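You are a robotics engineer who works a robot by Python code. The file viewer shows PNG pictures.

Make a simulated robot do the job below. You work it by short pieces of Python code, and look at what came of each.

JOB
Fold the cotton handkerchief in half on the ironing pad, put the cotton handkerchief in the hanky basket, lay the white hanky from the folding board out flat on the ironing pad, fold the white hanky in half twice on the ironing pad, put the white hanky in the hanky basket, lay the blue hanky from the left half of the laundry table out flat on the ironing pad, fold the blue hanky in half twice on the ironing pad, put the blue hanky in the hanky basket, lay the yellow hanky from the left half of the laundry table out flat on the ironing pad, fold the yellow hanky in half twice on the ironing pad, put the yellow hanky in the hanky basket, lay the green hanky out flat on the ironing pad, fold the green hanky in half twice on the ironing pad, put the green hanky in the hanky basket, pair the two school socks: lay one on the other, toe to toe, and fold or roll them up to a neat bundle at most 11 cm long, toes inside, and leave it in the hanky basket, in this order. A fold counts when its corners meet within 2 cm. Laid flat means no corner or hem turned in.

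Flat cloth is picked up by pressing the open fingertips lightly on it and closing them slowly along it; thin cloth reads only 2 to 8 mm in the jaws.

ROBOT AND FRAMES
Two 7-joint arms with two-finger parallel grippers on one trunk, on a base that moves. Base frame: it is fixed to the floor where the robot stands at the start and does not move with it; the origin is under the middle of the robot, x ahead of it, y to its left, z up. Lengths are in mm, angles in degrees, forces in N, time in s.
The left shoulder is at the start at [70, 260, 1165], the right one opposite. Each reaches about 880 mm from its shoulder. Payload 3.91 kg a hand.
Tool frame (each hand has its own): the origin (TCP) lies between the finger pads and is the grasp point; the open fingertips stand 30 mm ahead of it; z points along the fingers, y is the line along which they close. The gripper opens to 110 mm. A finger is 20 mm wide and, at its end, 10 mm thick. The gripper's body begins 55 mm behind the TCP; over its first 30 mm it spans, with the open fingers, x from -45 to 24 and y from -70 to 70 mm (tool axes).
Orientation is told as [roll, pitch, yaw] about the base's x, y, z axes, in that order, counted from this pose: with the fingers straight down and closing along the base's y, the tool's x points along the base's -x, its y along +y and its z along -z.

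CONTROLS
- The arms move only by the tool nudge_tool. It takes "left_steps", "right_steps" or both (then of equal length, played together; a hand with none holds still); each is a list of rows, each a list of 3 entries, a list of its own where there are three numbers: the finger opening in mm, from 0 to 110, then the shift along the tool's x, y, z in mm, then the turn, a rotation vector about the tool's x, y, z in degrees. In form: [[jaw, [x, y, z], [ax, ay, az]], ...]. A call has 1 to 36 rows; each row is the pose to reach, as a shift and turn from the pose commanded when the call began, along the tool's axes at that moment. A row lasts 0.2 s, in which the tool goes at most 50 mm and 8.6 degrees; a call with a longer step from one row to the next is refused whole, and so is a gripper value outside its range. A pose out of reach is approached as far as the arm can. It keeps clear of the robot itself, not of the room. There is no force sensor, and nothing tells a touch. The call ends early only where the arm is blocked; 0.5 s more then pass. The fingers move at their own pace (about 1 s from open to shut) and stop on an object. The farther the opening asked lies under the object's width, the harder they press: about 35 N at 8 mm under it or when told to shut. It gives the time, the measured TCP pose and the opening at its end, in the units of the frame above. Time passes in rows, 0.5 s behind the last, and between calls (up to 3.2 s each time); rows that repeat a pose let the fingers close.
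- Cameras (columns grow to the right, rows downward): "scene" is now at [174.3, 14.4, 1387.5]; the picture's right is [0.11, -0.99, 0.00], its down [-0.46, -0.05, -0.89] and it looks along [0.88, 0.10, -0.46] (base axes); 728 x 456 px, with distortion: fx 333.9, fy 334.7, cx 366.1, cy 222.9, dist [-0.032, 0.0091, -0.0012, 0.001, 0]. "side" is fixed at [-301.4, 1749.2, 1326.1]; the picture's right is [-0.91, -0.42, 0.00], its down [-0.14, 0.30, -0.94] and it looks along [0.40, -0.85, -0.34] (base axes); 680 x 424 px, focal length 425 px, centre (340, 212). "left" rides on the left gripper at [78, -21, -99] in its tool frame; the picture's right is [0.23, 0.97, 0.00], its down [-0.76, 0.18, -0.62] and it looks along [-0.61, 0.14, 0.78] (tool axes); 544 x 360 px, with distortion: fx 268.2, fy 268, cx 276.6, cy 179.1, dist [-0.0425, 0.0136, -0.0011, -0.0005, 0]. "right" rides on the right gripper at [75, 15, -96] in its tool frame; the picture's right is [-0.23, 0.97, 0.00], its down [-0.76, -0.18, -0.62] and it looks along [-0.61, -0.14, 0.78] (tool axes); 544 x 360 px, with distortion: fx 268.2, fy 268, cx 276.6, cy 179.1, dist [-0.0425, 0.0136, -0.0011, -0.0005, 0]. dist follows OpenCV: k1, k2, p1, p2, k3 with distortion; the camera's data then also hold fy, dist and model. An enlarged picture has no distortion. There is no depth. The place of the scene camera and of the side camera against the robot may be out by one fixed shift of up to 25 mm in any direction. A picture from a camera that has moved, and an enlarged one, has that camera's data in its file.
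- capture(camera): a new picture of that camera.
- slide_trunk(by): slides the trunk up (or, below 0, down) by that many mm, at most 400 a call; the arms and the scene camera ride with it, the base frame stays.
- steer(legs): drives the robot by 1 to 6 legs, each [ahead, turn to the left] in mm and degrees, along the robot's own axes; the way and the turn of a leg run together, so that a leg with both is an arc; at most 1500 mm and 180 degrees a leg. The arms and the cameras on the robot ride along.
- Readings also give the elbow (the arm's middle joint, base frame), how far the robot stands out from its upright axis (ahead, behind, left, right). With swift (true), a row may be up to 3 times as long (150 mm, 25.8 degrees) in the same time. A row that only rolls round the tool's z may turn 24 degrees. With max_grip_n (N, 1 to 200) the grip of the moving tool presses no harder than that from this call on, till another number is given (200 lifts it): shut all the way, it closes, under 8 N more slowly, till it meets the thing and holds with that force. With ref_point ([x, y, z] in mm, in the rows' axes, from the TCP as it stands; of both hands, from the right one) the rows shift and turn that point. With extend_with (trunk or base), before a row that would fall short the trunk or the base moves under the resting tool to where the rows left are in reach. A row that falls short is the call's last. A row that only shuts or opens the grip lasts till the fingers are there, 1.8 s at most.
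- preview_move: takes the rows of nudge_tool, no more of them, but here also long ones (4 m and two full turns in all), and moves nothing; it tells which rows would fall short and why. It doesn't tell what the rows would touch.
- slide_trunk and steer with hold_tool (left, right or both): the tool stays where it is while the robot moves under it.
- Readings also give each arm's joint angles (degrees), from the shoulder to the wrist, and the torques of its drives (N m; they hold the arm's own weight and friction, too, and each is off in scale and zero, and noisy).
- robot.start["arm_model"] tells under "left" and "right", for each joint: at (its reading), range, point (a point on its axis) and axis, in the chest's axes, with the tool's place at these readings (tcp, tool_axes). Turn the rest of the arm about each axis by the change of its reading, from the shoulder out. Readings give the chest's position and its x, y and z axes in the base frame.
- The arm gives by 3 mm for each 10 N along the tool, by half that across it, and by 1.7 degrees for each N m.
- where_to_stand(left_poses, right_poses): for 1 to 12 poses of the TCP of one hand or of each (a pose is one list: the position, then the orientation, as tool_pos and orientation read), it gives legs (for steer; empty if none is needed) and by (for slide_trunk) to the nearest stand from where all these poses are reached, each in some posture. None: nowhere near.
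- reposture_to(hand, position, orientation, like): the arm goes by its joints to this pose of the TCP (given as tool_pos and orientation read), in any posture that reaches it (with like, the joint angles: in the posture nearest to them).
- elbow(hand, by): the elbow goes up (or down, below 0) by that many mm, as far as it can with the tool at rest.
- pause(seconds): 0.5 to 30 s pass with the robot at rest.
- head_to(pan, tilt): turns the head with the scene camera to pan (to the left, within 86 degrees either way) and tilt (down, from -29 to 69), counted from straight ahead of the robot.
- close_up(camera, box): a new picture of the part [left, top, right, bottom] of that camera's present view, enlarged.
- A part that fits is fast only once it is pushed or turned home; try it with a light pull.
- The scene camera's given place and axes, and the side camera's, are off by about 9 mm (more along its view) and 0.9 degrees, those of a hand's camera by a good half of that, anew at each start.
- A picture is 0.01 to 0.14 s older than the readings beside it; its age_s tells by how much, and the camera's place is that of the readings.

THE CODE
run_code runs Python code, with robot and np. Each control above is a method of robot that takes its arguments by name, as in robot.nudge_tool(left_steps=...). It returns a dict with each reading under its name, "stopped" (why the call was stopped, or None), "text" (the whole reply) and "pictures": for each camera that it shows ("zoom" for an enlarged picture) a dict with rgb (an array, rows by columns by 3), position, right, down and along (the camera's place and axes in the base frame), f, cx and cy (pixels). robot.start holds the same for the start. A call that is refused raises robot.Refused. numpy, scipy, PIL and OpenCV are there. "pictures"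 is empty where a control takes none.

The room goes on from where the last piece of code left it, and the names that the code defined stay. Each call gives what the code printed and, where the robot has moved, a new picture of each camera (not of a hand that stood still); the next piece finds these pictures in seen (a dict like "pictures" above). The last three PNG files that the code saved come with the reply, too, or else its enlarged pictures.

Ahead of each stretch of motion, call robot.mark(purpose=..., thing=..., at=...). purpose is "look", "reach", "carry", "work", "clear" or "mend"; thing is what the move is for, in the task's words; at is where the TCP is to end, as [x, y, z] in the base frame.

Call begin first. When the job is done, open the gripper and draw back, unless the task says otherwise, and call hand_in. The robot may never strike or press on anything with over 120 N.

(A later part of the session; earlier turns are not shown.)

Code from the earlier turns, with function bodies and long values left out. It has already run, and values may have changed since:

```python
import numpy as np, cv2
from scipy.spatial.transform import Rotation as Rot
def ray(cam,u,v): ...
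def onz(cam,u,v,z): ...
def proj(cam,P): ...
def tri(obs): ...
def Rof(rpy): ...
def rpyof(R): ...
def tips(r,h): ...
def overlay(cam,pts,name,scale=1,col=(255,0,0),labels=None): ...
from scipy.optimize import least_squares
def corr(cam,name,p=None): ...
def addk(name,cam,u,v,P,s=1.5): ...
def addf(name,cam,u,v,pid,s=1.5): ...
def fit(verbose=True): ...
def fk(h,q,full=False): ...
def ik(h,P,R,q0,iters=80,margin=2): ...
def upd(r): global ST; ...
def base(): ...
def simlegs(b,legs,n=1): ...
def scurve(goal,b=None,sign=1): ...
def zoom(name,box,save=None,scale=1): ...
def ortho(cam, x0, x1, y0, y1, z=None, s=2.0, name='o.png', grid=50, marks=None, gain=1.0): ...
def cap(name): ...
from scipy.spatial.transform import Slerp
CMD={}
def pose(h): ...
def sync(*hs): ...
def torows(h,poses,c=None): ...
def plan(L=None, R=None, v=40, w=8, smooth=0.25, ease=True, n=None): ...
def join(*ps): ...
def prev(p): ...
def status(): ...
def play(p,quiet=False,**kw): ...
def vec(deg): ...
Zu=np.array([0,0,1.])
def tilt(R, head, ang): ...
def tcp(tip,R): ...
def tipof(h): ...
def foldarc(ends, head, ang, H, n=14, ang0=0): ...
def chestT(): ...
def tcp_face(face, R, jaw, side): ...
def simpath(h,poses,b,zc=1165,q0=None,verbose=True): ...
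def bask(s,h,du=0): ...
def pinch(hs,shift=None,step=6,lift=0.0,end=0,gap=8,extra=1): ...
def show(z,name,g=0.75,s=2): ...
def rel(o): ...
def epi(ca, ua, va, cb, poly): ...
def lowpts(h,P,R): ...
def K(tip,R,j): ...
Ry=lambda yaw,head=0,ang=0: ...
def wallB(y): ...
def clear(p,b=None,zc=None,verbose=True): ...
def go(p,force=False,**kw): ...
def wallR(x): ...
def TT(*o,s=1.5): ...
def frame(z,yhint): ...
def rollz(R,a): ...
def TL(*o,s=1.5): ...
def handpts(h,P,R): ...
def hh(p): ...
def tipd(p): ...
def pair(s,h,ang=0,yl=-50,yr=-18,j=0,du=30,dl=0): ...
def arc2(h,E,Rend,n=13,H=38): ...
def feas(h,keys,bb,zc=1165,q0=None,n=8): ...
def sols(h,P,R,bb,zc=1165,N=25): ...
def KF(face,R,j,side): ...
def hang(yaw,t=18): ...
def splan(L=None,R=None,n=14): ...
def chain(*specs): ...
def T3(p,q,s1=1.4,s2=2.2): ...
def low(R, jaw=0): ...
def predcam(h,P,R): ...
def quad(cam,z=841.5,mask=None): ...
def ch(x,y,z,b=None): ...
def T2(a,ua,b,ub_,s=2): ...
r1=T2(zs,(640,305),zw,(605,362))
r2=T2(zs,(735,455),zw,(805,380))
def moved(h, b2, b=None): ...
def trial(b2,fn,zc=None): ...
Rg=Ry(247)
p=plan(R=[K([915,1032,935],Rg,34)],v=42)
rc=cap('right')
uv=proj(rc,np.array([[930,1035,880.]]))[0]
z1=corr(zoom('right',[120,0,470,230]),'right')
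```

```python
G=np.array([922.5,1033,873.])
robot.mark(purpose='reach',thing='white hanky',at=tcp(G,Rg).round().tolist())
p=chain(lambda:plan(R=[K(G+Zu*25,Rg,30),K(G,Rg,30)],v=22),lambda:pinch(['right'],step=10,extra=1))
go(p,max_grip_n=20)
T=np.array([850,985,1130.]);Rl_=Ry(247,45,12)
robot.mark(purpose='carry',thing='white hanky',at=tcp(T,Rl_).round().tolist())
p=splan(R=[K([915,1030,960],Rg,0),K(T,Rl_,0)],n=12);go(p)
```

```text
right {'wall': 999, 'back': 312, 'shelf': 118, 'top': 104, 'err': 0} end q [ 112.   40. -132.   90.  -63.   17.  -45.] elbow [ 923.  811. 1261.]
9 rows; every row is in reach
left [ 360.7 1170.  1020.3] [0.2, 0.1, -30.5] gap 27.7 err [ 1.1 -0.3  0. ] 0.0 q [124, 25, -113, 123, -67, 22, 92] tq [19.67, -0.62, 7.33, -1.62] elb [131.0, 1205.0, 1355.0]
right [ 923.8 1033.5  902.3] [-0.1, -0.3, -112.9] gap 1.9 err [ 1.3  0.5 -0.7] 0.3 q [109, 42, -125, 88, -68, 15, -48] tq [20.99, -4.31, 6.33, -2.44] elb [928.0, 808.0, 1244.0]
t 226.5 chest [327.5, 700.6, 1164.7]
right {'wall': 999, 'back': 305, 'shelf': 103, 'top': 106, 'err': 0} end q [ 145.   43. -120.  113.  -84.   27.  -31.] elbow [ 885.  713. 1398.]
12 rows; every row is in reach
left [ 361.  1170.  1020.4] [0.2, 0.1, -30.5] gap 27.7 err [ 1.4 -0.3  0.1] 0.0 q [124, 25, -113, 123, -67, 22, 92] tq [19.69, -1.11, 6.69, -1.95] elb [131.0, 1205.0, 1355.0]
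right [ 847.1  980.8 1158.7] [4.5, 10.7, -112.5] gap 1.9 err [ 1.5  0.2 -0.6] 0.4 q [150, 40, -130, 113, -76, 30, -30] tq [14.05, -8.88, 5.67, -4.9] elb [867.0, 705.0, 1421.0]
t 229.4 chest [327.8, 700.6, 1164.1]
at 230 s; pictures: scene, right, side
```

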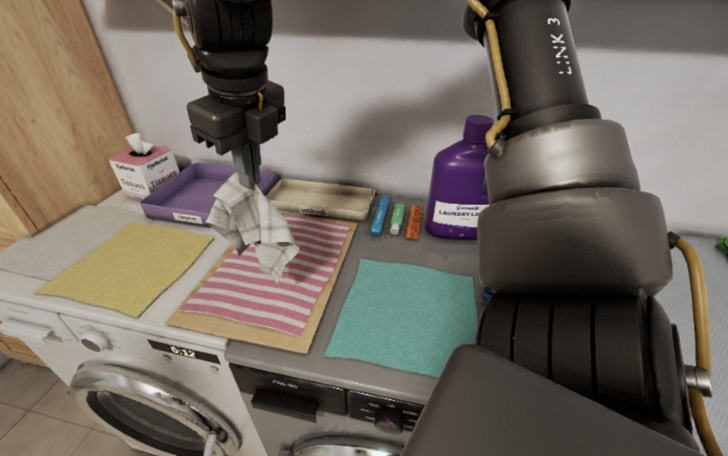

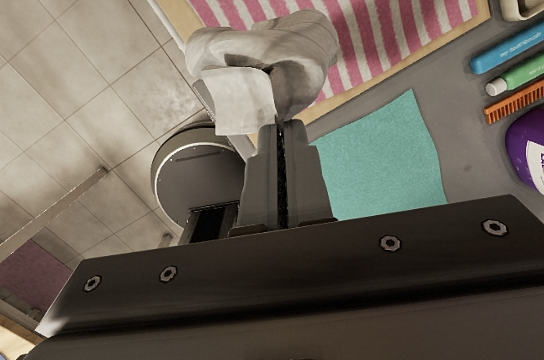

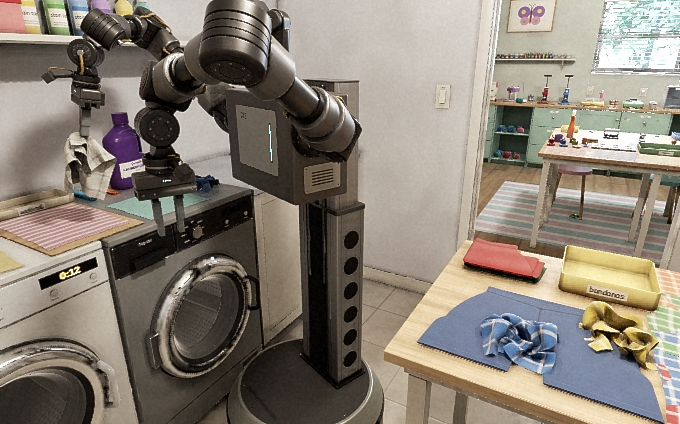

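```python
zs=corr(zoom('scene',[160,160,370,295]),'scene'); show(zs,'zs.png',0.8,2)
zw=corr(zoom('side',[25,125,155,210]),'side'); show(zw,'zw.png',0.9,2)
```

```text
at 232 s; pictures: zs.png, zw.png
```

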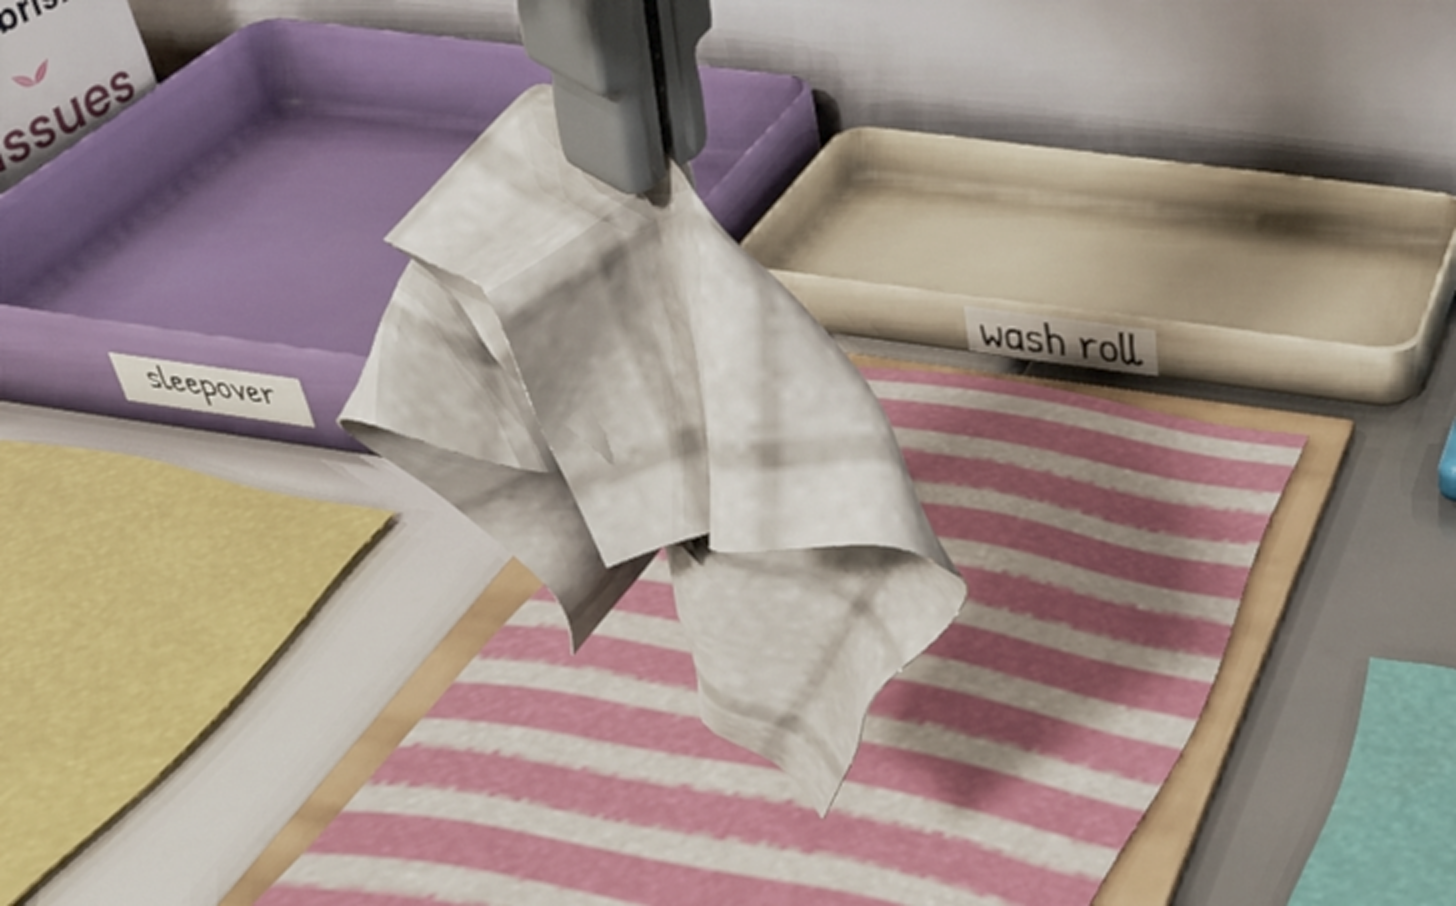

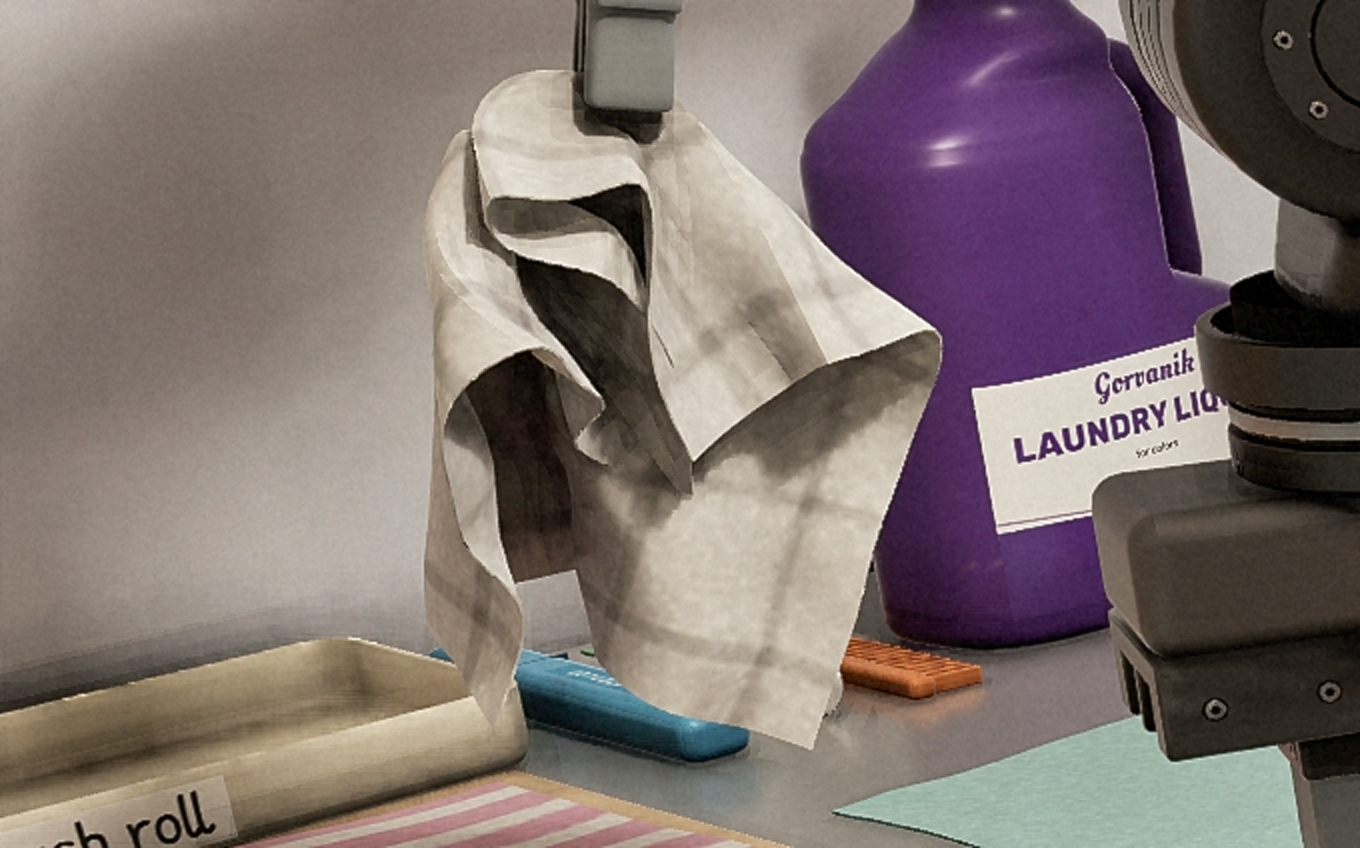

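```python
A_=T2(zs,(825,818),zw,(812,750));B_=T2(zs,(575,652),zw,(495,735));C_=T2(zs,(608,567),zw,(695,463))
print(A_,B_,C_,tipof('right'))
print('A hem1',epi(zs,705/2,725/2,zw,np.array([(812,750),(670,712),(605,675),(590,620)])/2))
print('A hem2',epi(zs,865/2,715/2,zw,np.array([(812,750),(835,690),(850,640),(880,520),(935,380)])/2))
print('C hem1',epi(zs,550/2,460/2,zw,np.array([(695,463),(665,390),(648,320),(650,200)])/2))
print('C hem2',epi(zs,665/2,548/2,zw,np.array([(695,463),(750,412),(825,365)])/2))
```

```text
(array([847.4, 970.3, 932.9]), [0.2, 0.2]) (array([ 875. , 1045.8,  956.6]), [0.6, 0.6]) (array([ 828.4, 1001.4, 1030.4]), [0.1, 0.1]) [ 850.  985. 1130.]
A hem1 (array([ 857.3, 1003.4,  952.5]), np.float64(0.5))
A hem2 (array([838.5, 950. , 980.5]), np.float64(0.4))
C hem1 (array([ 826.4, 1007.4, 1062.2]), np.float64(0.3))
C hem2 (array([ 817.8,  980.1, 1046.9]), np.float64(0.2))
at 232 s; pictures: none, as the robot has not moved
```

```python
def dirv(head,el): return vec(head)*np.cos(np.radians(el))+Zu*np.sin(np.radians(el))
def aim(head,el,roll=0):
    # fingers point to (head, el); camera on top, closing horizontally; roll about the fingers
    z=dirv(head,el);x=dirv(head,el+90);return rollz(np.stack([x,np.cross(z,x),z],1),roll)
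W=np.array([345,94,10.])
for tip in([850,170,1060],[900,170,1060],[850,120,1080]):
  for head in(-30,-50,-70):
    for el in (20,35):
        R_=aim(head,el)
        print(tip,head,el,end=' ')
        trial(W,lambda:plan(L=[K(np.array(tip)-60*R_[:,2],R_,30),K(tip,R_,30)],v=45))
```

```text
[850, 170, 1060] -30 20 left {'wall': 641, 'back': 428, 'shelf': 265, 'top': 104, 'err': 100} end q [ 116.  -12. -147.  130.  -41. -115.   17.] elbow [ 721.  327. 1300.]
[850, 170, 1060] -30 35 left {'wall': 641, 'back': 410, 'shelf': 263, 'top': 63, 'err': 141} end q [ 115.  -14. -147.  124.  -37. -115.   15.] elbow [ 723.  317. 1293.]
[850, 170, 1060] -50 20 left {'wall': 691, 'back': 396, 'shelf': 265, 'top': 99, 'err': 83} end q [ 111.   -4. -136.  131.  -84. -115.   46.] elbow [ 731.  375. 1277.]
[850, 170, 1060] -50 35 left {'wall': 690, 'back': 381, 'shelf': 263, 'top': 59, 'err': 117} end q [ 116.  -15. -147.  125.  -48. -115.   33.] elbow [ 720.  311. 1299.]
[850, 170, 1060] -70 20 left {'wall': 741, 'back': 363, 'shelf': 298, 'top': 47, 'err': 27} end q [  41.   33.  -54.  110.   -8.   19. -121.] elbow [566. 582. 926.]
[850, 170, 1060] -70 35 left {'wall': 686, 'back': 354, 'shelf': 265, 'top': 54, 'err': 156} end q [ 116.  -16. -147.  122.  -75. -115.   66.] elbow [ 718.  303. 1301.]
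[900, 170, 1060] -30 20 left {'wall': 652, 'back': 378, 'shelf': 263, 'top': 103, 'err': 84} end q [ 112.  -11. -147.  119.  -55. -115.   30.] elbow [ 730.  333. 1275.]
[900, 170, 1060] -30 35 left {'wall': 649, 'back': 360, 'shelf': 263, 'top': 63, 'err': 122} end q [ 110.  -13. -147.  113.  -46. -115.   24.] elbow [ 732.  321. 1266.]
[900, 170, 1060] -50 20 left {'wall': 682, 'back': 346, 'shelf': 263, 'top': 99, 'err': 82} end q [ 113.  -12. -147.  118.  -79. -115.   59.] elbow [ 728.  326. 1281.]
[900, 170, 1060] -50 35 left {'wall': 671, 'back': 331, 'shelf': 263, 'top': 59, 'err': 115} end q [ 112.  -14. -147.  114.  -57. -115.   42.] elbow [ 729.  316. 1273.]
[900, 170, 1060] -70 20 left {'wall': 745, 'back': 313, 'shelf': 297, 'top': 46, 'err': 7} end q [  47.   29.  -56.  100.   -7.   24. -120.] elbow [598. 567. 941.]
[900, 170, 1060] -70 35 left {'wall': 677, 'back': 304, 'shelf': 263, 'top': 54, 'err': 149} end q [ 112.  -15. -147.  111.  -83. -115.   76.] elbow [ 728.  307. 1274.]
[850, 120, 1080] -30 20 left {'wall': 626, 'back': 424, 'shelf': 268, 'top': 122, 'err': 95} end q [ 119.  -19. -147.  127.  -29. -115.   10.] elbow [ 708.  279. 1313.]
[850, 120, 1080] -30 35 left {'wall': 617, 'back': 406, 'shelf': 264, 'top': 81, 'err': 140} end q [ 118.  -21. -147.  121.  -28. -115.    9.] elbow [ 710.  271. 1303.]
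[850, 120, 1080] -50 20 left {'wall': 658, 'back': 391, 'shelf': 267, 'top': 116, 'err': 61} end q [ 120.  -19. -147.  126.  -63. -115.   46.] elbow [ 707.  277. 1315.]
[850, 120, 1080] -50 35 left {'wall': 643, 'back': 377, 'shelf': 264, 'top': 76, 'err': 98} end q [ 118.  -21. -147.  121.  -50. -115.   38.] elbow [ 708.  268. 1307.]
[850, 120, 1080] -70 20 left {'wall': 691, 'back': 359, 'shelf': 298, 'top': 45, 'err': 26} end q [  43.   26.  -54.  111.  -10.   11. -123.] elbow [592. 546. 918.]
[850, 120, 1080] -70 35 left {'wall': 653, 'back': 350, 'shelf': 264, 'top': 71, 'err': 134} end q [ 120.  -23. -147.  121.  -56. -115.   52.] elbow [ 702.  258. 1312.]
at 232 s; pictures: none, as the robot has not moved
```

```python
def fromW(k,Wb):
    # a key given for the stand Wb, as the same chest-relative key for the present stand
    b=base();M=Rot.from_euler('z',b[2]-Wb[2],degrees=True).as_matrix()
    return (np.array([b[0],b[1],0])+M@(np.array(k[0])-np.array([Wb[0],Wb[1],0])),M@k[1],k[2])
for tip in([900,170,1060],[900,100,1100]):
  for head in(-30,-55,-75):
    for el in (15,35):
        R_=aim(head,el)
        print(tip,head,el,end=' ')
        prev(plan(L=[fromW(K(np.array(tip)-60*R_[:,2],R_,30),W),fromW(K(tip,R_,30),W)],v=45))
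```

```text
[900, 170, 1060] -30 15 21 rows; left hand would fall short: row 9, 10, 11, 12, 13, 14, 15, 16, 17, 18, 19, 20, 21 (row 9: the arm would meet the robot's body; short by 5.0 mm and 5.0 degrees; another posture of the arm reaches the last pose; with extend_with the robot looks for a place from which the rows are in reach)
[900, 170, 1060] -30 35 22 rows; left hand would fall short: row 9, 10, 11, 12, 13, 14, 15, 16, 17, 18, 19, 20, 21, 22 (row 9: the arm would meet the robot's body; short by 8.0 mm and 7.0 degrees; another posture of the arm reaches the last pose; with extend_with the robot looks for a place from which the rows are in reach)
[900, 170, 1060] -55 15 23 rows; left hand would fall short: row 9, 10, 11, 12, 13, 14, 15, 16, 17, 18, 19, 20, 21, 22, 23 (row 9: joint 3, 4 at its end (1 is at the shoulder); short by 3.0 mm and 6.0 degrees; another posture of the arm reaches the last pose; with extend_with the robot looks for a place from which the rows are in reach)
[900, 170, 1060] -55 35 23 rows; left hand would fall short: row 8, 9, 10, 11, 12, 13, 14, 15, 16, 17, 18, 19, 20, 21, 22, 23 (row 8: joint 3, 4 at its end (1 is at the shoulder); short by 5.0 mm and 6.0 degrees; another posture of the arm reaches the last pose; with extend_with the robot looks for a place from which the rows are in reach)
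[900, 170, 1060] -75 15 24 rows; every row is in reach
[900, 170, 1060] -75 35 25 rows; left hand would fall short: row 8, 9, 10, 11, 12, 13, 14, 15, 16, 17, 18, 19, 20, 21, 22, 23, 24, 25 (row 8: joint 3, 4 at its end (1 is at the shoulder); short by 3.0 mm and 4.0 degrees; another posture of the arm reaches the last pose; with extend_with the robot looks for a place from which the rows are in reach)
[900, 100, 1100] -30 15 21 rows; left hand would fall short: row 10, 11, 12, 13, 14, 15, 16, 17, 18, 19, 20, 21 (row 10: the arm would meet the robot's body; short by 12.0 mm and 8.0 degrees; another posture of the arm reaches the last pose; with extend_with the robot looks for a place from which the rows are in reach)
[900, 100, 1100] -30 35 22 rows; left hand would fall short: row 9, 10, 11, 12, 13, 14, 15, 16, 17, 18, 19, 20, 21, 22 (row 9: the arm would meet the robot's body; short by 11.0 mm and 8.0 degrees; another posture of the arm reaches the last pose; with extend_with the robot looks for a place from which the rows are in reach)
[900, 100, 1100] -55 15 23 rows; left hand would fall short: row 10, 11, 12, 13, 14, 15, 16, 17, 18, 19, 20, 21, 22, 23 (row 10: the arm would meet the robot's body; short by 11.0 mm and 8.0 degrees; another posture of the arm reaches the last pose; with extend_with the robot looks for a place from which the rows are in reach)
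[900, 100, 1100] -55 35 23 rows; left hand would fall short: row 8, 9, 10, 11, 12, 13, 14, 15, 16, 17, 18, 19, 20, 21, 22, 23 (row 8: the arm would meet the robot's body; short by 4.0 mm and 3.0 degrees; another posture of the arm reaches the last pose; with extend_with the robot looks for a place from which the rows are in reach)
[900, 100, 1100] -75 15 24 rows; every row is in reach
[900, 100, 1100] -75 35 25 rows; left hand would fall short: row 9, 10, 11, 12, 13, 14, 15, 16, 17, 18, 19, 20, 21, 22, 23, 24, 25 (row 9: joint 3, 4 at its end (1 is at the shoulder); short by 8.0 mm and 7.0 degrees; another posture of the arm reaches the last pose; with extend_with the robot looks for a place from which the rows are in reach)
at 232 s; pictures: scene, side
```

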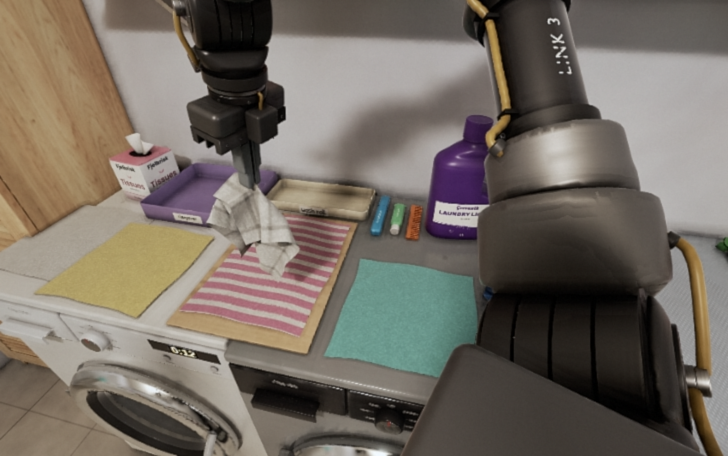

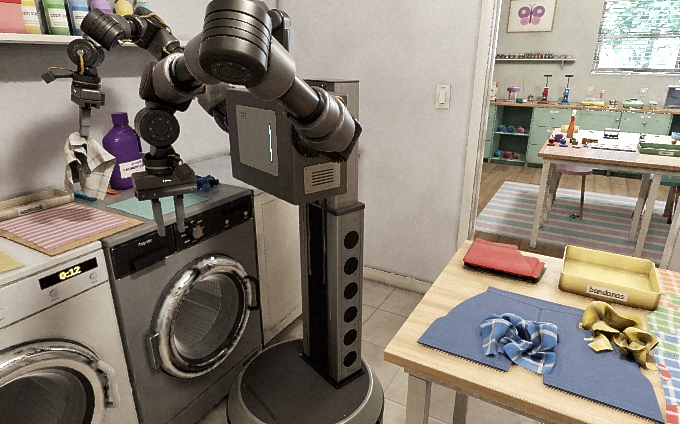

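```python
def wk(h,key,m=4,start=None,bulge=(0,0,0)):
    # keys from the present pose to 'key' with the wrist centre on a straight line
    P0,R0=(start or CMD[h])[:2];P1,R1,j=key;w0=P0-190*R0[:,2];w1=P1-190*R1[:,2];sl=Slerp([0,1],Rot.from_matrix([R0,R1]));out=[]
    for t in np.linspace(0,1,m+1)[1:]:
        R=sl(t).as_matrix();out.append((w0+(w1-w0)*t+np.array(bulge)*np.sin(np.pi*t)+190*R[:,2],R,j))
    return out
for tip in([900,170,1060],[900,100,1100],[850,60,1100]):
  for head in(-55,-75,-95):
    for el in (20,35):
        R_=aim(head,el,180)
        print(tip,head,el,end=' ')
        r_=prev(plan(L=wk('left',fromW(K(tip,R_,30),W)),v=45))
```

```text
[900, 170, 1060] -55 20 16 rows; every row is in reach
[900, 170, 1060] -55 35 18 rows; every row is in reach
[900, 170, 1060] -75 20 15 rows; every row is in reach
[900, 170, 1060] -75 35 17 rows; every row is in reach
[900, 170, 1060] -95 20 16 rows; every row is in reach
[900, 170, 1060] -95 35 17 rows; every row is in reach
[900, 100, 1100] -55 20 16 rows; every row is in reach
[900, 100, 1100] -55 35 18 rows; every row is in reach
[900, 100, 1100] -75 20 15 rows; every row is in reach
[900, 100, 1100] -75 35 17 rows; every row is in reach
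[900, 100, 1100] -95 20 16 rows; every row is in reach
[900, 100, 1100] -95 35 17 rows; every row is in reach
[850, 60, 1100] -55 20 16 rows; every row is in reach
[850, 60, 1100] -55 35 18 rows; every row is in reach
[850, 60, 1100] -75 20 15 rows; every row is in reach
[850, 60, 1100] -75 35 17 rows; every row is in reach
[850, 60, 1100] -95 20 16 rows; every row is in reach
[850, 60, 1100] -95 35 17 rows; every row is in reach
at 232 s; pictures: scene, side
```

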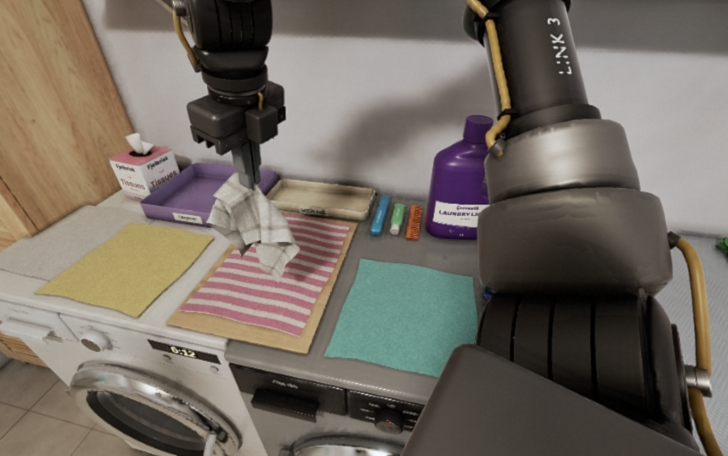

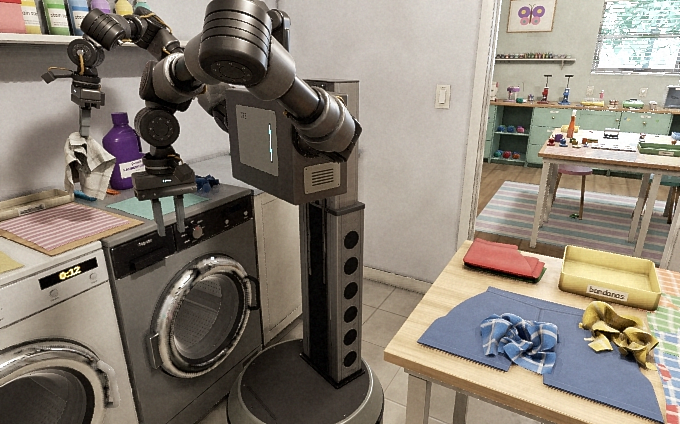

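```python
W=np.array([345,100,10.])
b=base()
f=lambda x:simlegs(b,[[-100,x[0]],[x[1],0]])[-1,:2]-W[:2]
x=least_squares(f,[30,-500]).x
legs=[[-100,float(x[0])],[float(x[1]),0],[0,float(W[2]-b[2]-x[0])]];print(legs,simlegs(b,legs))
robot.mark(purpose='carry',thing='white hanky',at=moved('right',W)[0].round().tolist())
upd(robot.steer(legs=legs));sync();status();print(base())
upd(robot.head_to(pan=0,tilt=42))
```

```text
[[-100, 29.80868373339194], [-504.75829531644064, 0], [0, -84.06622420759923]] [[309.20787103 603.48769617  94.06622421]
 [345.         100.          94.06622421]
 [345.         100.          10.        ]]
left [ 749.3  347.9 1020.1] [0.2, 0.1, -84.9] gap 27.7 err [0. 0. 0.] 0.0 q [124, 25, -113, 124, -67, 22, 92] tq [19.74, -1.53, 6.26, -2.32] elb [645.0, 556.0, 1354.0]
right [ 877.6 -158.3 1158.9] [4.4, 11.1, -167.0] gap 1.9 err [0. 0. 0.] 0.0 q [150, 40, -130, 113, -76, 29, -30] tq [14.25, -8.75, 5.51, -5.17] elb [665.0, -336.0, 1420.0]
t 240.3 chest [348.4, 101.8, 1164.1]
[348.4        101.8          9.77033575]
at 242 s; pictures: scene, right, left, side
```

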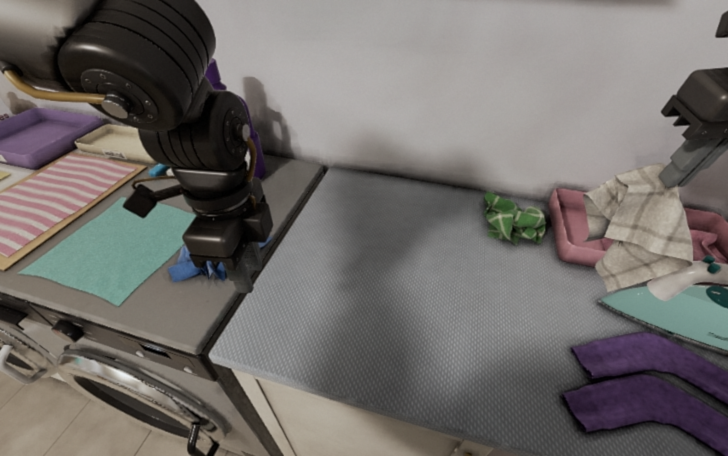

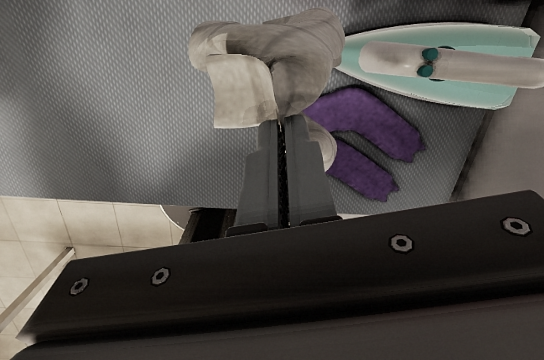

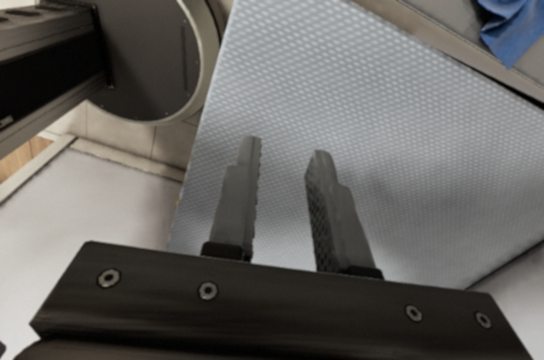

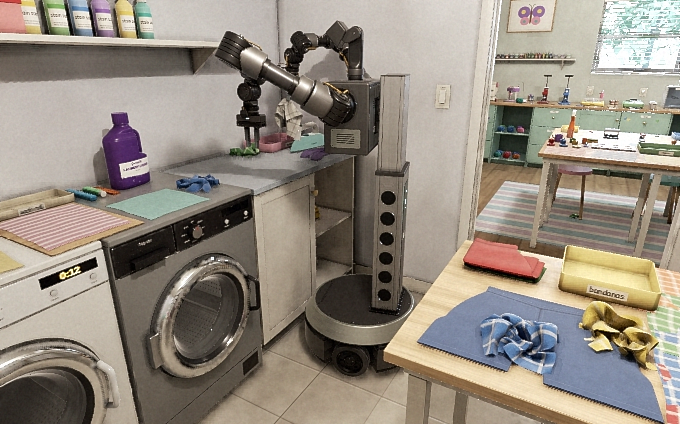

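```python
Rz=lambda a:Rot.from_euler('z',a,degrees=True).as_matrix()
Rr=Rz(-73.5)@CMD['right'][1];H=np.array([870,100,1255.]);Aexp=H+np.array([-10,11,-197])
RL=aim(-55,35,180)
kl=wk('left',K(Aexp-75*RL[:,2],RL,32));kr=wk('right',K(H,Rr,0))
p=splan(L=kl,R=kr,n=22);print(hh(p));clear(p);prev(p)
```

```text
[387, 387, 386, 382, 377, 370, 360, 349, 335, 324, 311, 300, 292, 287, 279, 266, 255, 247, 244, 243, 242, 241, 241, 241, 241, 241, 241, 241]
left {'wall': 699, 'back': 400, 'shelf': 284, 'top': -39, 'err': 0} end q [ 42.  29. -88. 109.  41.  18.  46.] elbow [575. 566. 909.]
right {'wall': 123, 'back': 259, 'shelf': 62, 'top': 356, 'err': 30} end q [ 153.  -16. -147.   67.  -76.   78.   32.] elbow [ 623.    7. 1473.]
28 rows; right hand would fall short: row 23, 24, 25, 26, 27, 28 (row 23: joint 3, 5 at its end (1 is at the shoulder); short by 9.0 mm and 2.0 degrees; the last pose is in reach with the trunk moved by 50.0 mm; with extend_with the robot looks for a place from which the rows are in reach)
at 243 s; pictures: scene, side
```

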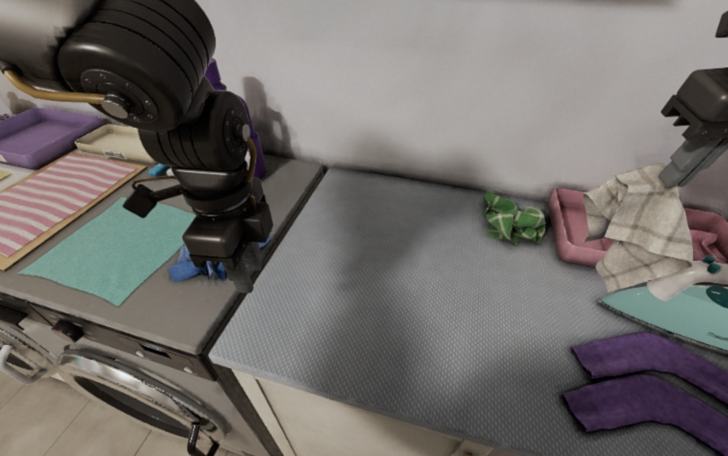

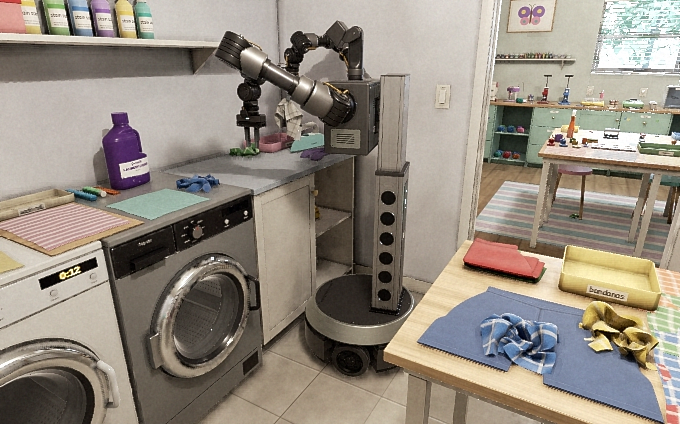

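```python
Rr=tilt(Rz(-73.5)@CMD['right'][1],30,42);H=np.array([890,100,1280.]);Aexp=H+np.array([-5,14,-197])
RL=aim(-55,33,180)
kl=wk('left',K(Aexp-75*vec(-55)-Zu*10,RL,32),bulge=(0,0,25));kr=wk('right',K(H,Rr,0))
p=splan(L=kl,R=kr,n=22);print(hh(p));clear(p);prev(p)
```

```text
[387, 387, 386, 382, 376, 369, 357, 345, 328, 312, 297, 283, 270, 250, 234, 221, 209, 203, 203, 205, 207, 208, 210, 211, 212, 212, 212, 212]
left {'wall': 713, 'back': 390, 'shelf': 284, 'top': 19, 'err': 0} end q [ 49.  33. -86. 115.  38.  10.  50.] elbow [594. 590. 947.]
right {'wall': 122, 'back': 259, 'shelf': 88, 'top': 356, 'err': 0} end q [ 152.   14. -107.  102.  -72.   20.   73.] elbow [ 651. -172. 1492.]
28 rows; every row is in reach
at 243 s; pictures: scene, side
```

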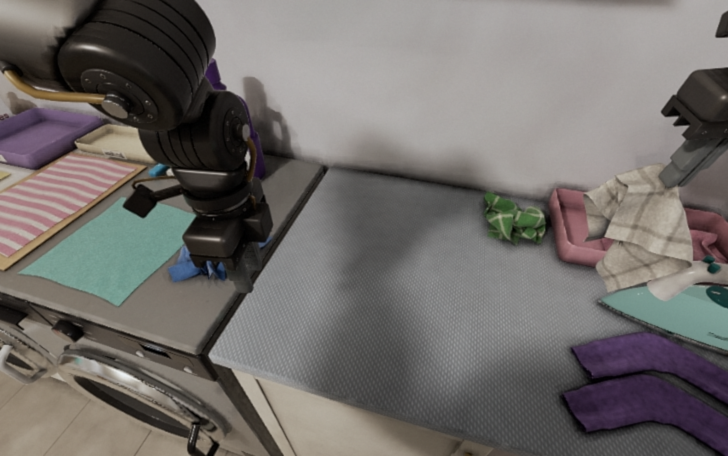

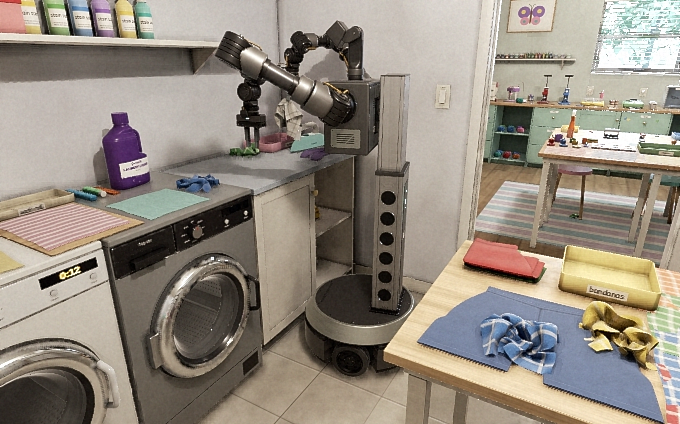

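```python
robot.mark(purpose='reach',thing='white hanky',at=kl[-1][0].round().tolist())
play(p)
```

```text
left [ 827.6  196.6 1056.5] [179.7, -57.0, 125.1] gap 31.7 err [ 0.   0.6 -0.2] 0.2 q [49, 33, -86, 115, 37, 10, 50] tq [18.4, 1.56, 7.78, 5.55] elb [593.0, 590.0, 946.0]
right [ 871.4   96.5 1303.8] [-37.9, 7.8, 112.3] gap 1.9 err [-0.2  0.5  0.4] 0.2 q [152, 14, -107, 102, -73, 20, 73] tq [14.51, 1.61, 4.0, -6.31] elb [651.0, -172.0, 1491.0]
t 248.7 chest [348.4, 102.2, 1163.9]
at 249 s; pictures: scene, right, left, side
```

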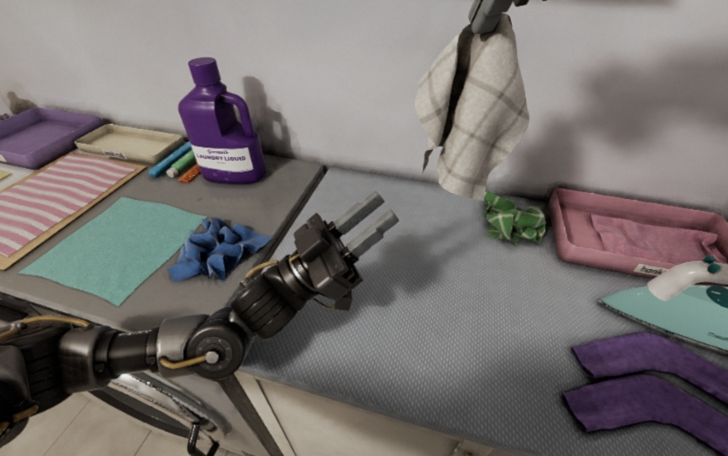

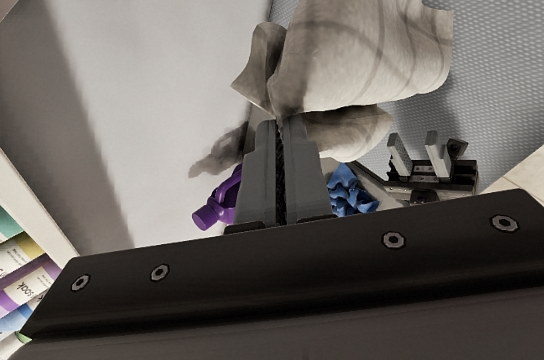

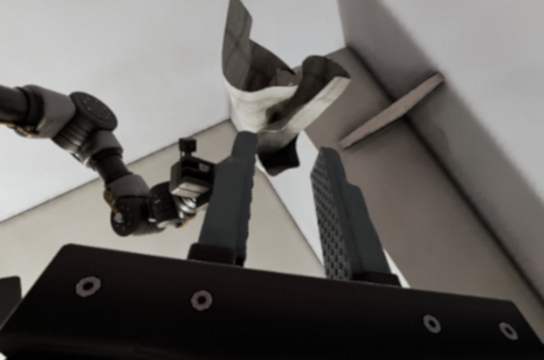

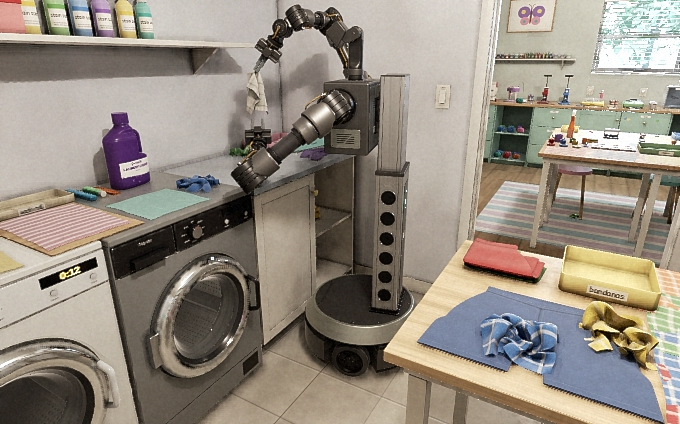

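```python
def views(P,w=70,names=('scene','left','side'),g=0.75):
    # enlarged pictures centred on the point P, w mm to each side; returns dict name->cam
    out={}
    for n_ in names:
        c=cap(n_);u,v=proj(c,np.array([P],float))[0];d=np.linalg.norm(np.array(c['position'])-P);r_=c['f']*w/d
        Hh,Ww=c['rgb'].shape[:2];rx=min(r_*Ww/Hh,Ww/2);ry=min(r_,Hh/2)
        u=np.clip(u,rx,Ww-rx);v=np.clip(v,ry,Hh-ry)
        z=corr(zoom(n_,[u-rx,v-ry,u+rx,v+ry]),n_);out[n_]=z;show(z,'v_'+n_+'.png',g,2)
    return out
V=views(np.array([890,100,1130.]),100)
```

```text
at 250 s; pictures: v_scene.png, v_left.png, v_side.png
```

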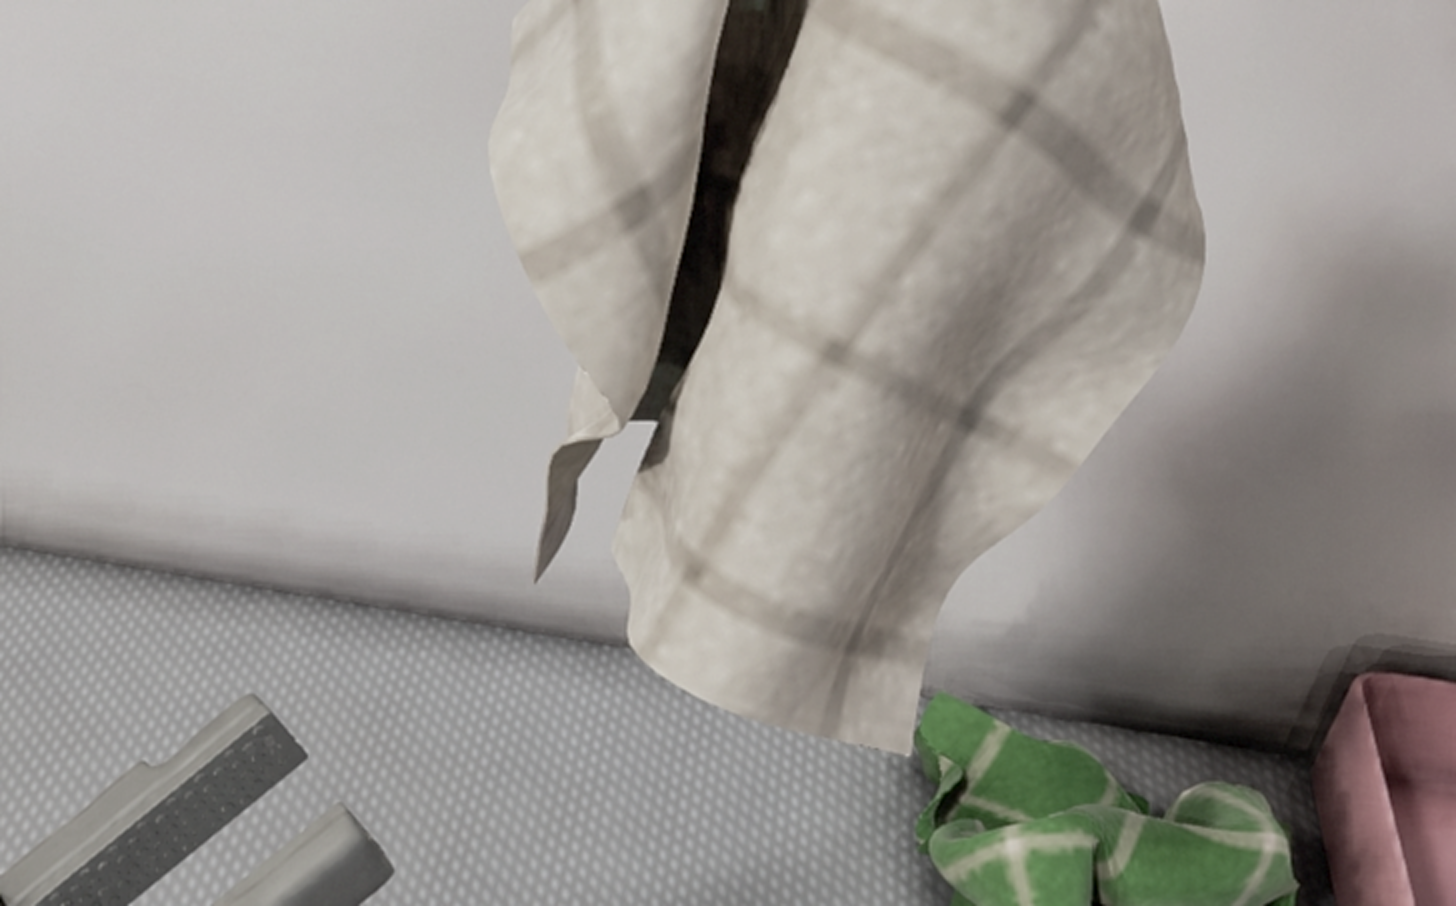

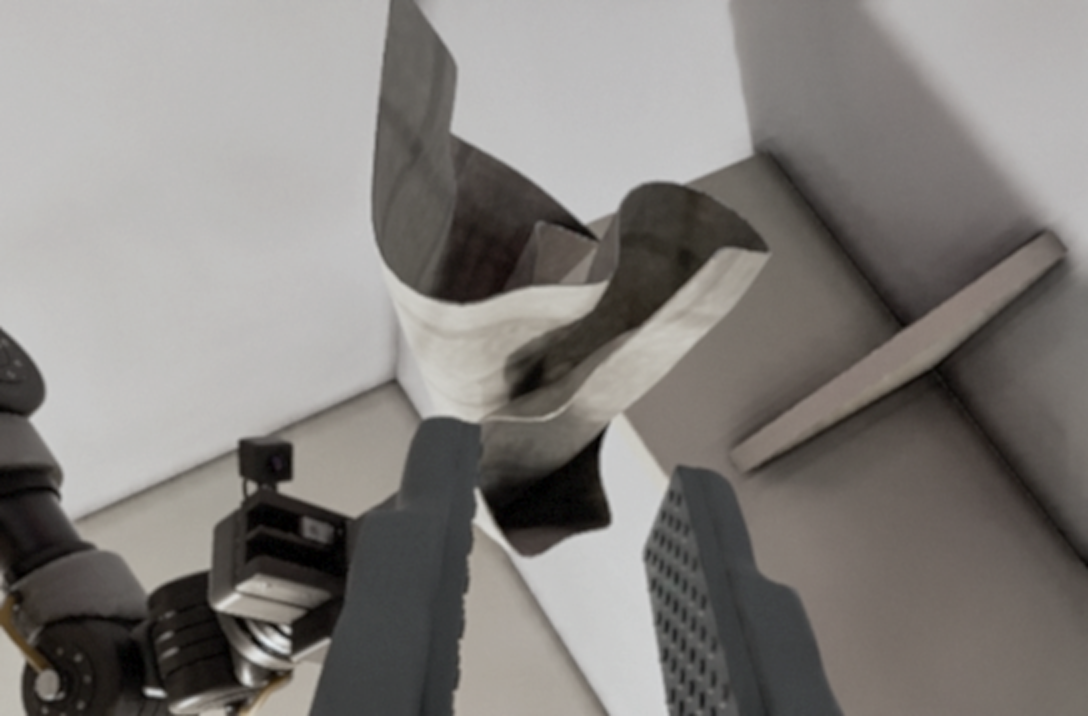

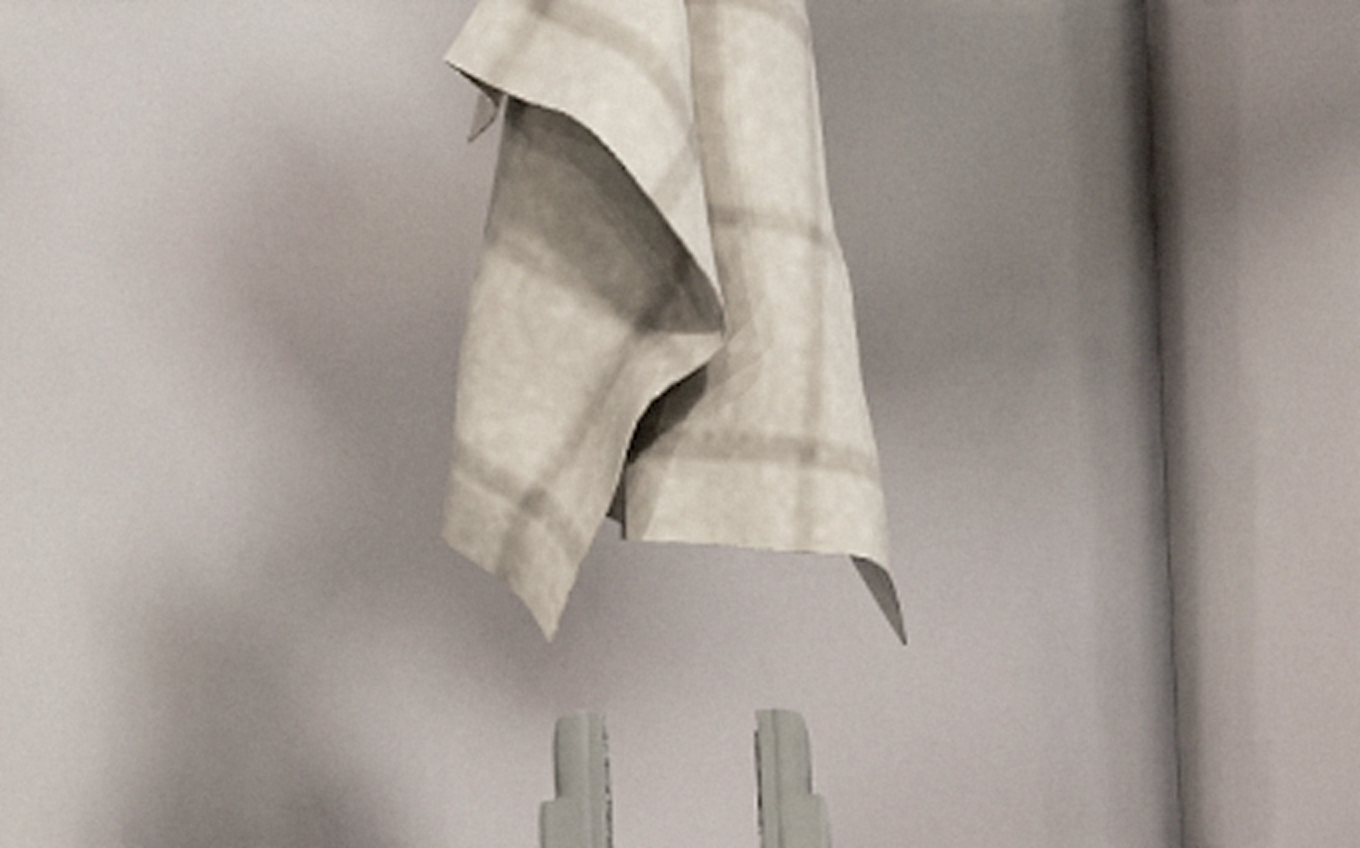

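```python
def T3(V,s=2,**kw): return tri([(V[k],v[0]/s,v[1]/s) for k,v in kw.items()])
def EP(V,a,uv,b,poly,s=2): return epi(V[a],uv[0]/s,uv[1]/s,V[b],np.array(poly)/s)
def he(d): d=np.array(d,float);return round(np.degrees(np.arctan2(d[1],d[0]))),round(np.degrees(np.arctan2(d[2],np.hypot(d[0],d[1])))),round(np.linalg.norm(d))
c1=T3(V,scene=(537,583),side=(550,640),left=(768,252));c2=T3(V,scene=(910,755),side=(905,643));print(c1,c2)
h1=T3(V,side=(440,537),left=(660,182));print(h1,he(h1[0]-c1[0]))
h1=EP(V,'side',(497,573),'left',[(768,252),(740,215),(690,187),(660,182)]);print(h1,he(h1[0]-c1[0]))
h2=EP(V,'side',(610,512),'left',[(768,252),(722,248),(650,320),(560,410)]);print(h2,he(h2[0]-c1[0]))
h2=EP(V,'side',(580,570),'left',[(768,252),(722,248),(650,320),(560,410)]);print(h2,he(h2[0]-c1[0]))
h3=EP(V,'scene',(740,712),'left',[(395,0),(375,120),(372,220),(400,285)]);print(h3,he(h3[0]-c2[0]))
h4=EP(V,'scene',(950,590),'left',[(410,0),(455,65),(452,135),(530,180)]);print(h4,he(h4[0]-c2[0]))
```

```text
(array([ 910. ,  136.9, 1084.6]), [2.7, 4.3, 5.4]) (array([ 866.9,   52. , 1078.7]), [1.5, 1.5])
(array([ 935.8,  107.3, 1110.1]), [17.2, 17.2]) (-49, 33, 47)
(array([ 928. ,  125.4, 1100.5]), np.float64(0.1)) (-33, 37, 27)
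(array([ 887.4,  136.6, 1117. ]), np.float64(0.3)) (-179, 55, 40)
(array([ 898. ,  134.9, 1103.6]), np.float64(0.4)) (-171, 57, 23)
(array([ 844. ,   92.1, 1099.5]), np.float64(0.2)) (120, 24, 51)
(array([ 884.1,   49.4, 1108.6]), np.float64(0.4)) (-9, 60, 35)
at 250 s; pictures: none, as the robot has not moved
```

```python
def grip_tip(c,R,depth=14,off=5): return np.array(c,float)+depth*R[:,2]-off*R[:,0]
RL=aim(-28,38,180);G=grip_tip(c1[0],RL)
pre=G-22*RL[:,2]-Zu*14
robot.mark(purpose='reach',thing='white hanky',at=tcp(G,RL).round().tolist())
p=plan(L=[K(pre,RL,32)],v=25,w=6);go(p)
V=views(c1[0],45)
```

```text
left {'wall': 643, 'back': 366, 'shelf': 365, 'top': -13, 'err': 0} end q [ 41.  13. -81. 104.  53.   1.  25.] elbow [611. 470. 886.]
6 rows; every row is in reach
Traceback (most recent call last):
  File "code160", line 6, in <module>
    p=plan(L=[K(pre,RL,32)],v=25,w=6);go(p)
                                      ~~^^^
  File "code51", line 24, in go
    raise RuntimeError('not played')
RuntimeError: not played
at 250 s; pictures: scene, side
```

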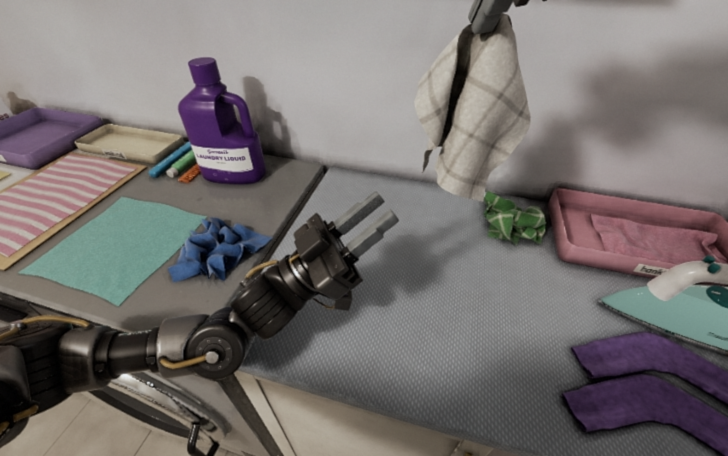

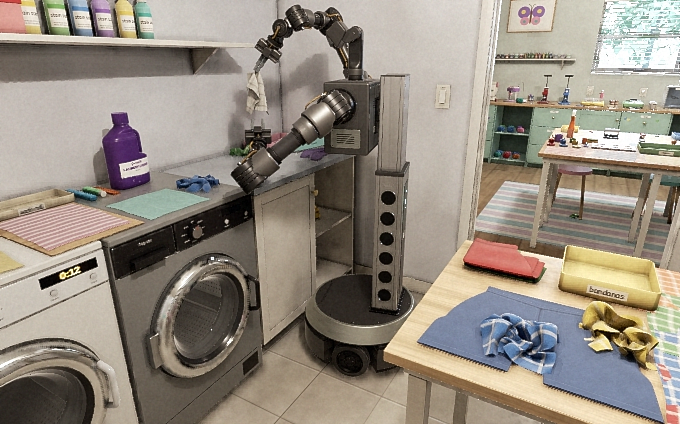

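```python
for hd,el in[(-42,36),(-48,36),(-38,32)]:
    RL=aim(hd,el,180);G=grip_tip(c1[0],RL);pre=G-26*RL[:,2]-Zu*6
    clear(plan(L=[K(pre,RL,32),K(G,RL,32)],v=25,w=6))
V=views(c1[0],45)
```

```text
left {'wall': 655, 'back': 332, 'shelf': 322, 'top': 6, 'err': 0} end q [ 50.  18. -81. 103.  42.   1.  42.] elbow [639. 505. 928.]
left {'wall': 664, 'back': 323, 'shelf': 317, 'top': 10, 'err': 0} end q [ 51.  20. -82. 102.  39.   6.  49.] elbow [642. 516. 939.]
left {'wall': 652, 'back': 341, 'shelf': 320, 'top': 7, 'err': 0} end q [ 50.  18. -81. 107.  43.  -7.  37.] elbow [639. 506. 929.]
at 250 s; pictures: v_scene.png, v_left.png, v_side.png
```

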